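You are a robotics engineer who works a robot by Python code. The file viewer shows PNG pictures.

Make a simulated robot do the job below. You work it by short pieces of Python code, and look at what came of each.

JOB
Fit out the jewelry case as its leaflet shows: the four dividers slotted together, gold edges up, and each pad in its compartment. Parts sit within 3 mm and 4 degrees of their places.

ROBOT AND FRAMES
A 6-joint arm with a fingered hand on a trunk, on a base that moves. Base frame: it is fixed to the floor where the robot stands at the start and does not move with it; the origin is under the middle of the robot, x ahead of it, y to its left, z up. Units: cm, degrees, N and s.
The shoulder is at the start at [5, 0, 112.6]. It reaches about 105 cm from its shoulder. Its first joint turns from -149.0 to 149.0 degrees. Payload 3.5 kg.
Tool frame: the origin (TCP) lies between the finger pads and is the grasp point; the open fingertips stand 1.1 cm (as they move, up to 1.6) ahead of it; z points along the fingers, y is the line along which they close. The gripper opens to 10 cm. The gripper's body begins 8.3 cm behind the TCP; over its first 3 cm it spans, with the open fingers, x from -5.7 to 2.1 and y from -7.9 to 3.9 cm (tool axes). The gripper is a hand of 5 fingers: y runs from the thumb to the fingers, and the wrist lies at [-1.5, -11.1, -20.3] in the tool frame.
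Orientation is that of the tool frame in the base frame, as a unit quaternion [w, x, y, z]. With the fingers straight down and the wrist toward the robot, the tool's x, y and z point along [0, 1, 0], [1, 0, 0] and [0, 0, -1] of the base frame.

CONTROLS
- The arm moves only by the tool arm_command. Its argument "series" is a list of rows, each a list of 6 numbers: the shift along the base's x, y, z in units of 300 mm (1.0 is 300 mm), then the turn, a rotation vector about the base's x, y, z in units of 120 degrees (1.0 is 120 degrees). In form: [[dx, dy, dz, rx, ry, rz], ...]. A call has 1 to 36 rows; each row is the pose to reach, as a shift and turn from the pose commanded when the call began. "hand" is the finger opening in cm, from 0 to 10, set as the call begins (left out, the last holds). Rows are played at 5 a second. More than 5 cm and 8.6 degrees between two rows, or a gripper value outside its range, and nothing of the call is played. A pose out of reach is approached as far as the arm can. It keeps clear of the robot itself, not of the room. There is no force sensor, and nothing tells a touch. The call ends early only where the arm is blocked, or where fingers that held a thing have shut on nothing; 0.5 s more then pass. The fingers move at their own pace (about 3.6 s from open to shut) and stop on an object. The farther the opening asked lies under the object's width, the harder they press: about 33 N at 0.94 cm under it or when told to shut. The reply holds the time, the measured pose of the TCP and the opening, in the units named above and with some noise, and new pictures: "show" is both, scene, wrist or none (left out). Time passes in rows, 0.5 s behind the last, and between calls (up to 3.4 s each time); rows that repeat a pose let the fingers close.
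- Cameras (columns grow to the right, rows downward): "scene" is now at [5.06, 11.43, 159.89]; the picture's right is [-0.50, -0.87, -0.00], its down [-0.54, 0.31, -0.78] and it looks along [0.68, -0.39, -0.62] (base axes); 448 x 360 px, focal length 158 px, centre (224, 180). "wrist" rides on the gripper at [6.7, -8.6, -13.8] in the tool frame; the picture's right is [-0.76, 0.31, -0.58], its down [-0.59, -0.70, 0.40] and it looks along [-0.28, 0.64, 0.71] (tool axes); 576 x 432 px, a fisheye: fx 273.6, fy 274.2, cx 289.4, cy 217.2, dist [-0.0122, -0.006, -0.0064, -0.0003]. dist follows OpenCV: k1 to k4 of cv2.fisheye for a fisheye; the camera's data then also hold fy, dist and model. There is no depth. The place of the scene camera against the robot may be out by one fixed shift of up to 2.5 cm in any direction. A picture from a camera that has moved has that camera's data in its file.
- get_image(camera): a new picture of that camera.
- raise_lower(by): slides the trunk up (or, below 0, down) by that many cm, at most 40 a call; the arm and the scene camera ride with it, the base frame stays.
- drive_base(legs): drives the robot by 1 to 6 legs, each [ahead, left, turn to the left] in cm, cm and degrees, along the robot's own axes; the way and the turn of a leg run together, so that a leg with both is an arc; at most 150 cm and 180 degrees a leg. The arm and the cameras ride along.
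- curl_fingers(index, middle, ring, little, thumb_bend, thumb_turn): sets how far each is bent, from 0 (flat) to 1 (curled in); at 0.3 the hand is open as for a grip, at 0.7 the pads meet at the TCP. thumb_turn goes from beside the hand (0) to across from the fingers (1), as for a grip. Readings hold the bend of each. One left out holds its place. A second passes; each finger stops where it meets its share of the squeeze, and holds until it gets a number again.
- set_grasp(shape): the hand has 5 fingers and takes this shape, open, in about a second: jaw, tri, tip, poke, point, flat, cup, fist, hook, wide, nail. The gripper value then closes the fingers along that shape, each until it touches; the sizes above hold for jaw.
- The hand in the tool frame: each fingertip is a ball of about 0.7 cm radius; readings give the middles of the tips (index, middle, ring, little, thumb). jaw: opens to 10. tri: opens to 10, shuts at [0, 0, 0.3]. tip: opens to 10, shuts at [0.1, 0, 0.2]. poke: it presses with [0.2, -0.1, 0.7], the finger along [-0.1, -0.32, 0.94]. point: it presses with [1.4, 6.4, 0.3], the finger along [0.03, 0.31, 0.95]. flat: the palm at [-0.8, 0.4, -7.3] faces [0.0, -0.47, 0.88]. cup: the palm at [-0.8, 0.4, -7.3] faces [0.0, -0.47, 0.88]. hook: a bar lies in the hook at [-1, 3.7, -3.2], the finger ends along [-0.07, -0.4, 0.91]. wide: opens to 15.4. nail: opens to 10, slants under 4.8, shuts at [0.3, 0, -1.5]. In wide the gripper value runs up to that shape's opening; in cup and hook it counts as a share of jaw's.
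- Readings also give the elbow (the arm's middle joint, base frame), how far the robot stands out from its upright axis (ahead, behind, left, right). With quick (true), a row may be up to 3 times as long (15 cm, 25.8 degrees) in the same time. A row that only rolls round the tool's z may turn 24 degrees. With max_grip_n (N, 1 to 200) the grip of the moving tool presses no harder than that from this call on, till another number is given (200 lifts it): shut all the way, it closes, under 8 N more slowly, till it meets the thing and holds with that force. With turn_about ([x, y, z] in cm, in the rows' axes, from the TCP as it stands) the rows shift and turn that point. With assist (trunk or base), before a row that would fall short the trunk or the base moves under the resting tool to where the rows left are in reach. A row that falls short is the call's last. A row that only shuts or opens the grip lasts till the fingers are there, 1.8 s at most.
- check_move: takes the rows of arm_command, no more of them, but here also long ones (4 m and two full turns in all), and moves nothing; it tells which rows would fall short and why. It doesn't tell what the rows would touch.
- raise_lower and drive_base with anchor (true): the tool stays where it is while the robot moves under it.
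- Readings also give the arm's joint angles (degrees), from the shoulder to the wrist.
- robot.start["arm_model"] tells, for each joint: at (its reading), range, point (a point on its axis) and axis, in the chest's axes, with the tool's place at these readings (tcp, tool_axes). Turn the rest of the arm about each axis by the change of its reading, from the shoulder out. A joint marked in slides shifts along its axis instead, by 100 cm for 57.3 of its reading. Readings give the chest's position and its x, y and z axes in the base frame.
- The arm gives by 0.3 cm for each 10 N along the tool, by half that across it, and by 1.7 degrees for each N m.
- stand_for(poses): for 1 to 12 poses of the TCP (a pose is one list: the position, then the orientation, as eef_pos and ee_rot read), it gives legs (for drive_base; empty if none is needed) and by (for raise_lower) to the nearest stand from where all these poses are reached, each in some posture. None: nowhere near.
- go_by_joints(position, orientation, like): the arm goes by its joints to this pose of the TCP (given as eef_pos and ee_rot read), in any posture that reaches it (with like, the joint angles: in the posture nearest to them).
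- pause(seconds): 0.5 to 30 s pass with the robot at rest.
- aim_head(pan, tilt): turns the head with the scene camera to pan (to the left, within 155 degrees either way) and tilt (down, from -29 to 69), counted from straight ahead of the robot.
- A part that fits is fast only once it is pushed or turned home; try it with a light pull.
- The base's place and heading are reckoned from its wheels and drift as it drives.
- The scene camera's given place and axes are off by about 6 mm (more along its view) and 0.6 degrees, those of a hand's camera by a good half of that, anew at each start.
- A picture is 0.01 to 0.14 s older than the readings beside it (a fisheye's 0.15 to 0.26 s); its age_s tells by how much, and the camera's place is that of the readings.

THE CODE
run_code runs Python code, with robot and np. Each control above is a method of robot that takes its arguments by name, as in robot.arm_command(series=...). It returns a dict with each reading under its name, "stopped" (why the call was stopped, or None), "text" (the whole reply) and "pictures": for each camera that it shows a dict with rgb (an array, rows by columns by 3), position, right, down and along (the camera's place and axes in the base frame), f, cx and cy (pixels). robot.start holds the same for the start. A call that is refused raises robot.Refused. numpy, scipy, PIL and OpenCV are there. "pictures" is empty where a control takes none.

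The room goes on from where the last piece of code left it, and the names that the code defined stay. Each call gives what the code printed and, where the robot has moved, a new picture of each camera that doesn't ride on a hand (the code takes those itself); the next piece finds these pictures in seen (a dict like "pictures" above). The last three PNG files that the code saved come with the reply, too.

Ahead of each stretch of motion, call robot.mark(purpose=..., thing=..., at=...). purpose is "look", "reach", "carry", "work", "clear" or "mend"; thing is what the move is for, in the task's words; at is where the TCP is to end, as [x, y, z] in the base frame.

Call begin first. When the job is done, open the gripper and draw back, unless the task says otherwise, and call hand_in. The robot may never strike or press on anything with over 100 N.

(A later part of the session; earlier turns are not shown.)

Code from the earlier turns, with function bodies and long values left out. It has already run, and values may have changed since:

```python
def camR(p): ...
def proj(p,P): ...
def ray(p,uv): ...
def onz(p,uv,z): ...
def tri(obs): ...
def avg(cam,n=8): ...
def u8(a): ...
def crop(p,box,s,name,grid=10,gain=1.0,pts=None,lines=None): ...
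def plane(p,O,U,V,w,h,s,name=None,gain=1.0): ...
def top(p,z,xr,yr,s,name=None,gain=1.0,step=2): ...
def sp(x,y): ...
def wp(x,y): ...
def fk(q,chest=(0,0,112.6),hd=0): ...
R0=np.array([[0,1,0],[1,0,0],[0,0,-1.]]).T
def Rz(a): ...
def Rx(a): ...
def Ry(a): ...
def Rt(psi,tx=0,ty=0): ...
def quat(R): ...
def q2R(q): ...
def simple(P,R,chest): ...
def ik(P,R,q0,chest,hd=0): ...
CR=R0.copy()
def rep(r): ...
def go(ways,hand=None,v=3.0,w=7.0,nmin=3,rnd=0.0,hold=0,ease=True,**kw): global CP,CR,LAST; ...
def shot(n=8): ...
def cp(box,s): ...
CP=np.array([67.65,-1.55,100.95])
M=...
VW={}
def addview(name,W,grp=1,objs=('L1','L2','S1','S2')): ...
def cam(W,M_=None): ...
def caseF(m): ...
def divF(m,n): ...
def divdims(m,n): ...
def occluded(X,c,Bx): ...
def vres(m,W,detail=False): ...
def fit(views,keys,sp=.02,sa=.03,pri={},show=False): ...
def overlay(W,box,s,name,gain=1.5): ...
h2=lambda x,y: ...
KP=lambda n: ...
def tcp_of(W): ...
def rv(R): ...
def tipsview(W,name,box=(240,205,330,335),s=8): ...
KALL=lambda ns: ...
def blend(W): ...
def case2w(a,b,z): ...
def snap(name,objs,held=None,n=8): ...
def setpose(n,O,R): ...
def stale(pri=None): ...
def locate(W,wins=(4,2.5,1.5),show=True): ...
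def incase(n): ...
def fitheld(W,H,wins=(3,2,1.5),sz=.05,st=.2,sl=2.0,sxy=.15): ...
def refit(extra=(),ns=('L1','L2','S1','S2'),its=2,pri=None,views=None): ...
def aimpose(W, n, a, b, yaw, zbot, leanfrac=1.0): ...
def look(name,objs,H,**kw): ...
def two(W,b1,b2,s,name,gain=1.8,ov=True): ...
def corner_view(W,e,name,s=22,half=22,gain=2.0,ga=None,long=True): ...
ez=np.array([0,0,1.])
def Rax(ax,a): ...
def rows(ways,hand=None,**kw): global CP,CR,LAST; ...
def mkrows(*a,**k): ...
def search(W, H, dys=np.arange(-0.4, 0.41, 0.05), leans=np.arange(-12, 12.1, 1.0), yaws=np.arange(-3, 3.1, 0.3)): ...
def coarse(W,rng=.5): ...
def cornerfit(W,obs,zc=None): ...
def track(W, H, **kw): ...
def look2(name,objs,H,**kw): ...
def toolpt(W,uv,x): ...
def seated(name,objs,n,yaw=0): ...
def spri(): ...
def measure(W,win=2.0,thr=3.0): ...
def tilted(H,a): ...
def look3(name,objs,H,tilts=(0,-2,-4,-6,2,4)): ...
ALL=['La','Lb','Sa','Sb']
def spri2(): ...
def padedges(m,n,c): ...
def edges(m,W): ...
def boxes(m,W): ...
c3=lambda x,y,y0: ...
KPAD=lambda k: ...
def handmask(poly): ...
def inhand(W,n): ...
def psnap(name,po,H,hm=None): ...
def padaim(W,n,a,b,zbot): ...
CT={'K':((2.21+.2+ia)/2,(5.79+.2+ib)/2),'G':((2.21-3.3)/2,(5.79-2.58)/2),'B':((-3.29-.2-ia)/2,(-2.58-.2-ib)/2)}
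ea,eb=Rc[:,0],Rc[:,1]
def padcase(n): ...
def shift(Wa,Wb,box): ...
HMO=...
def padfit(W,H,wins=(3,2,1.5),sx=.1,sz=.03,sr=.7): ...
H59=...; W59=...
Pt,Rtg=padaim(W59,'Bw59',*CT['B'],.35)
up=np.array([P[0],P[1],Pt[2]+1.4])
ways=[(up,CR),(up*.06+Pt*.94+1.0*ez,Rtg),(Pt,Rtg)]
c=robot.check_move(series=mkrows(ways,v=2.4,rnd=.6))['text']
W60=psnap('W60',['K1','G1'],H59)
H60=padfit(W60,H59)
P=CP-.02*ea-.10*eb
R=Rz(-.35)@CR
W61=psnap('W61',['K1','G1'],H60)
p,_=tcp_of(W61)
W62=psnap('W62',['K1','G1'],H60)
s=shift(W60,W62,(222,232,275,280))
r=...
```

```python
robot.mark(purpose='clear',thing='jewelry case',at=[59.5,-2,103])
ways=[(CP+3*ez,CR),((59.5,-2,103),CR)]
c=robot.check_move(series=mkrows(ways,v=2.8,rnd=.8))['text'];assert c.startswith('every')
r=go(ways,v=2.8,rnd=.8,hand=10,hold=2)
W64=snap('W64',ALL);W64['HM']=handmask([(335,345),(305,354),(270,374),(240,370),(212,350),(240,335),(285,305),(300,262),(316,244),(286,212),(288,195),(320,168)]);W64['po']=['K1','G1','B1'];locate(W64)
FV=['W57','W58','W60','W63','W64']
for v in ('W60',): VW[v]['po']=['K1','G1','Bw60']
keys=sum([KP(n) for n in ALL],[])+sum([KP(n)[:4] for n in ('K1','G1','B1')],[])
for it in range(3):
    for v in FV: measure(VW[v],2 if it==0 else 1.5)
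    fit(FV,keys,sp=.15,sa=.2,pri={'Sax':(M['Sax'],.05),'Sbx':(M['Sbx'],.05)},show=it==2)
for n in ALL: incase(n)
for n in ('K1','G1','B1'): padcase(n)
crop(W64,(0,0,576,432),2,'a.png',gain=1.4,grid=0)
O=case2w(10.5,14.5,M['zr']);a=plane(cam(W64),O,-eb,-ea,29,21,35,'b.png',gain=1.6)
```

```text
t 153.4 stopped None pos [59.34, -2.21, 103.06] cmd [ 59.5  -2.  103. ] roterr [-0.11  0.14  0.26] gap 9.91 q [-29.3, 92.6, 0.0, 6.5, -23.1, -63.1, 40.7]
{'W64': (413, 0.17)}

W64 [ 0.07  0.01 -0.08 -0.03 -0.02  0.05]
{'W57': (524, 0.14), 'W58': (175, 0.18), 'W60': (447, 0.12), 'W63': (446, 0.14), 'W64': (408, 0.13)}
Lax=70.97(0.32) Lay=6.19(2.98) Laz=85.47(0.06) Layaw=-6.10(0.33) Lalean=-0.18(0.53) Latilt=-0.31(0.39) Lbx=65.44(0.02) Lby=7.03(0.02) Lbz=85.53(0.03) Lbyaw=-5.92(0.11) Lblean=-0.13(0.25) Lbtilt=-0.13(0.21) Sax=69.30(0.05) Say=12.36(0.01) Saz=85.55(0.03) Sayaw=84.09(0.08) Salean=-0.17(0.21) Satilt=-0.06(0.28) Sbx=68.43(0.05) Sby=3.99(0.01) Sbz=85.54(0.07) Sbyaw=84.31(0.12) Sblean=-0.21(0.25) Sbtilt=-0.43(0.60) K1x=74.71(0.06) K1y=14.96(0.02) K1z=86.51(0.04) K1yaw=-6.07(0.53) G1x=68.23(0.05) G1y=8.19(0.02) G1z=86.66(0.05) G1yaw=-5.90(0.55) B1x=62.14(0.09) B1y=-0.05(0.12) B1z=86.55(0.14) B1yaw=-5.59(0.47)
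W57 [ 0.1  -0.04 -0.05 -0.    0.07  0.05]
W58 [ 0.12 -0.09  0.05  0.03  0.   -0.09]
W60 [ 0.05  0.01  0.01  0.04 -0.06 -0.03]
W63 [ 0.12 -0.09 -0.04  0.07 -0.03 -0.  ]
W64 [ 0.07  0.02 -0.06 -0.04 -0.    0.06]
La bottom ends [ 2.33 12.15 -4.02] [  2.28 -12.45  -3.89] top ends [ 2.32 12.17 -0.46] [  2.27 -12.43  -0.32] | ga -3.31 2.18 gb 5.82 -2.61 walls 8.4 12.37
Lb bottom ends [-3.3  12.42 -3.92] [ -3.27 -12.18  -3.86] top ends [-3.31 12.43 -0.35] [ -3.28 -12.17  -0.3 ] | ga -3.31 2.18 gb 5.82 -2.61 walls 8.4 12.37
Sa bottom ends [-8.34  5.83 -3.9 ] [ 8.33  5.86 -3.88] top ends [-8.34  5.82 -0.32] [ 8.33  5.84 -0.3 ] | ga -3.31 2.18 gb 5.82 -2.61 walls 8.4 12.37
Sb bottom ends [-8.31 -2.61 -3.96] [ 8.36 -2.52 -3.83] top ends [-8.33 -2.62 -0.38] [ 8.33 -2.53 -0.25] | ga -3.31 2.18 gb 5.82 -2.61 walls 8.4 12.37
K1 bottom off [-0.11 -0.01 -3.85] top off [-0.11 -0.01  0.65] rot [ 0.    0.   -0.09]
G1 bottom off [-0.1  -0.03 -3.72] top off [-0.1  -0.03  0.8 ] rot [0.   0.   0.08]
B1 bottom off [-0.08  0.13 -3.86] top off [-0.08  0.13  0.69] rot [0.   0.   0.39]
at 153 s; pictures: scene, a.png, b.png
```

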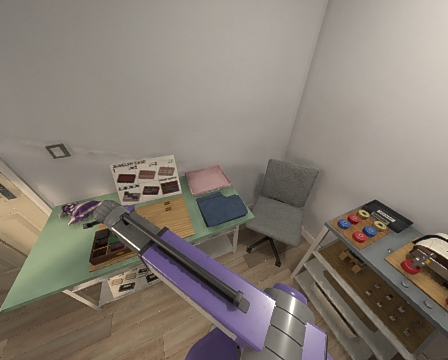

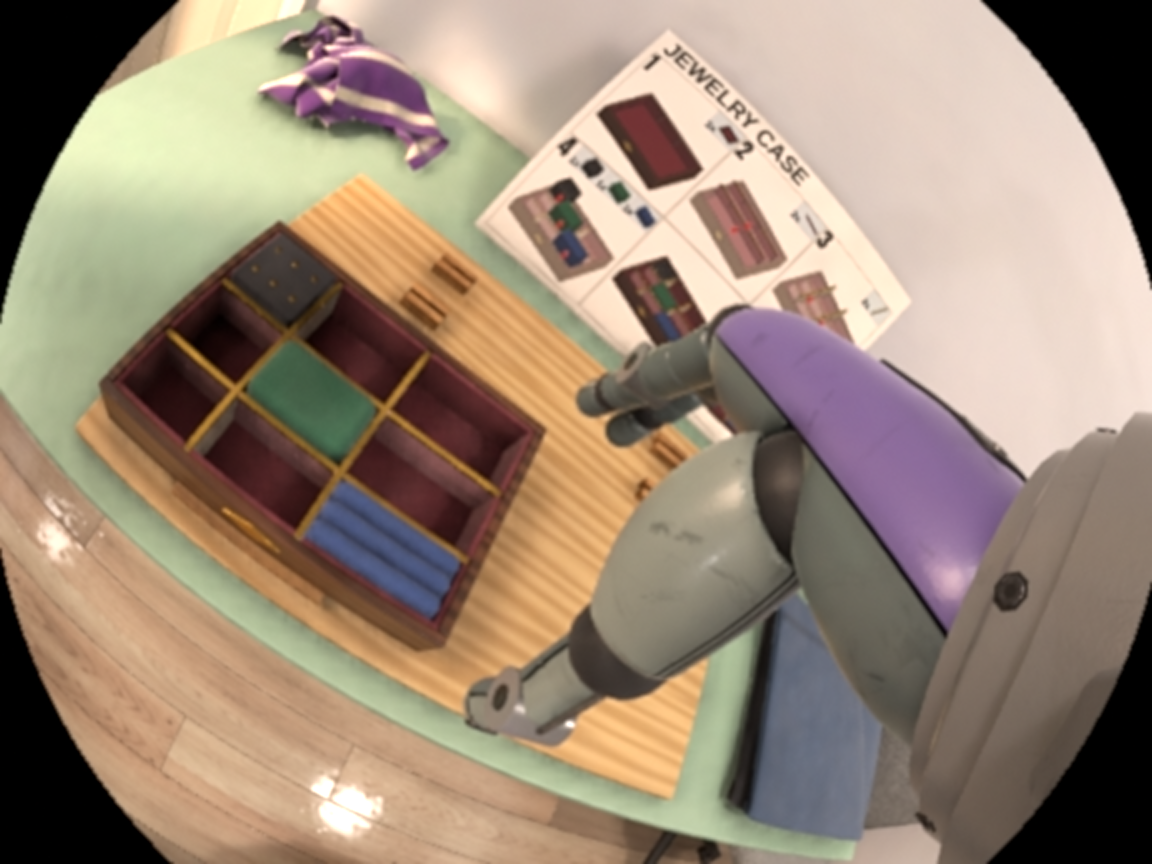

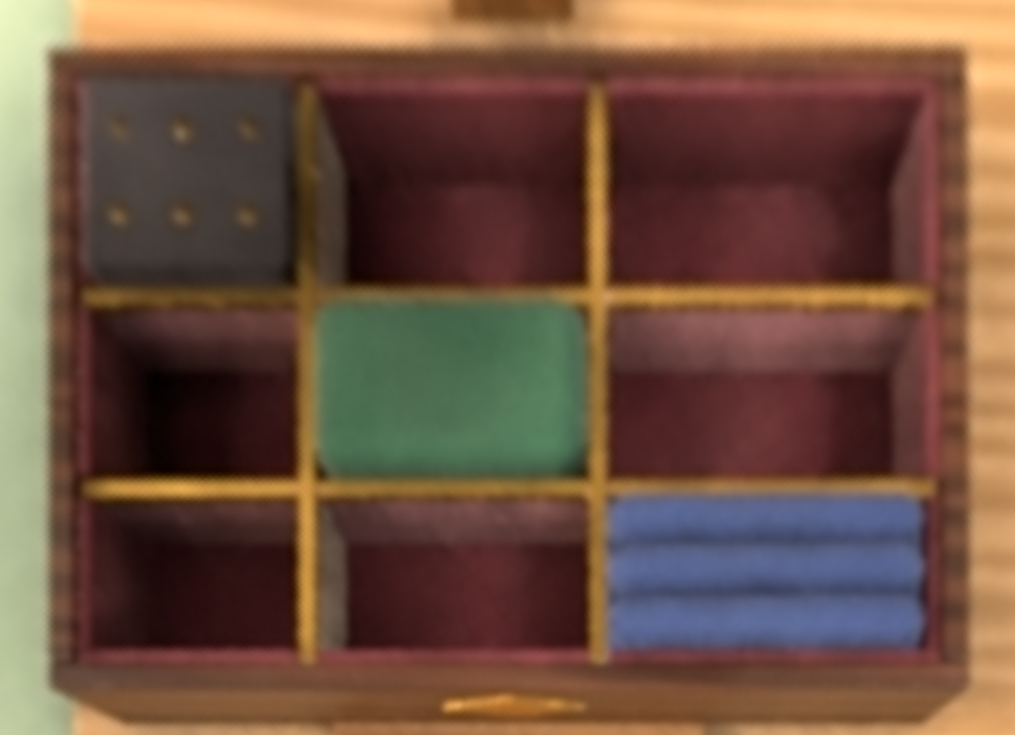

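Request:
hand_in()

```text
Handed in.
```

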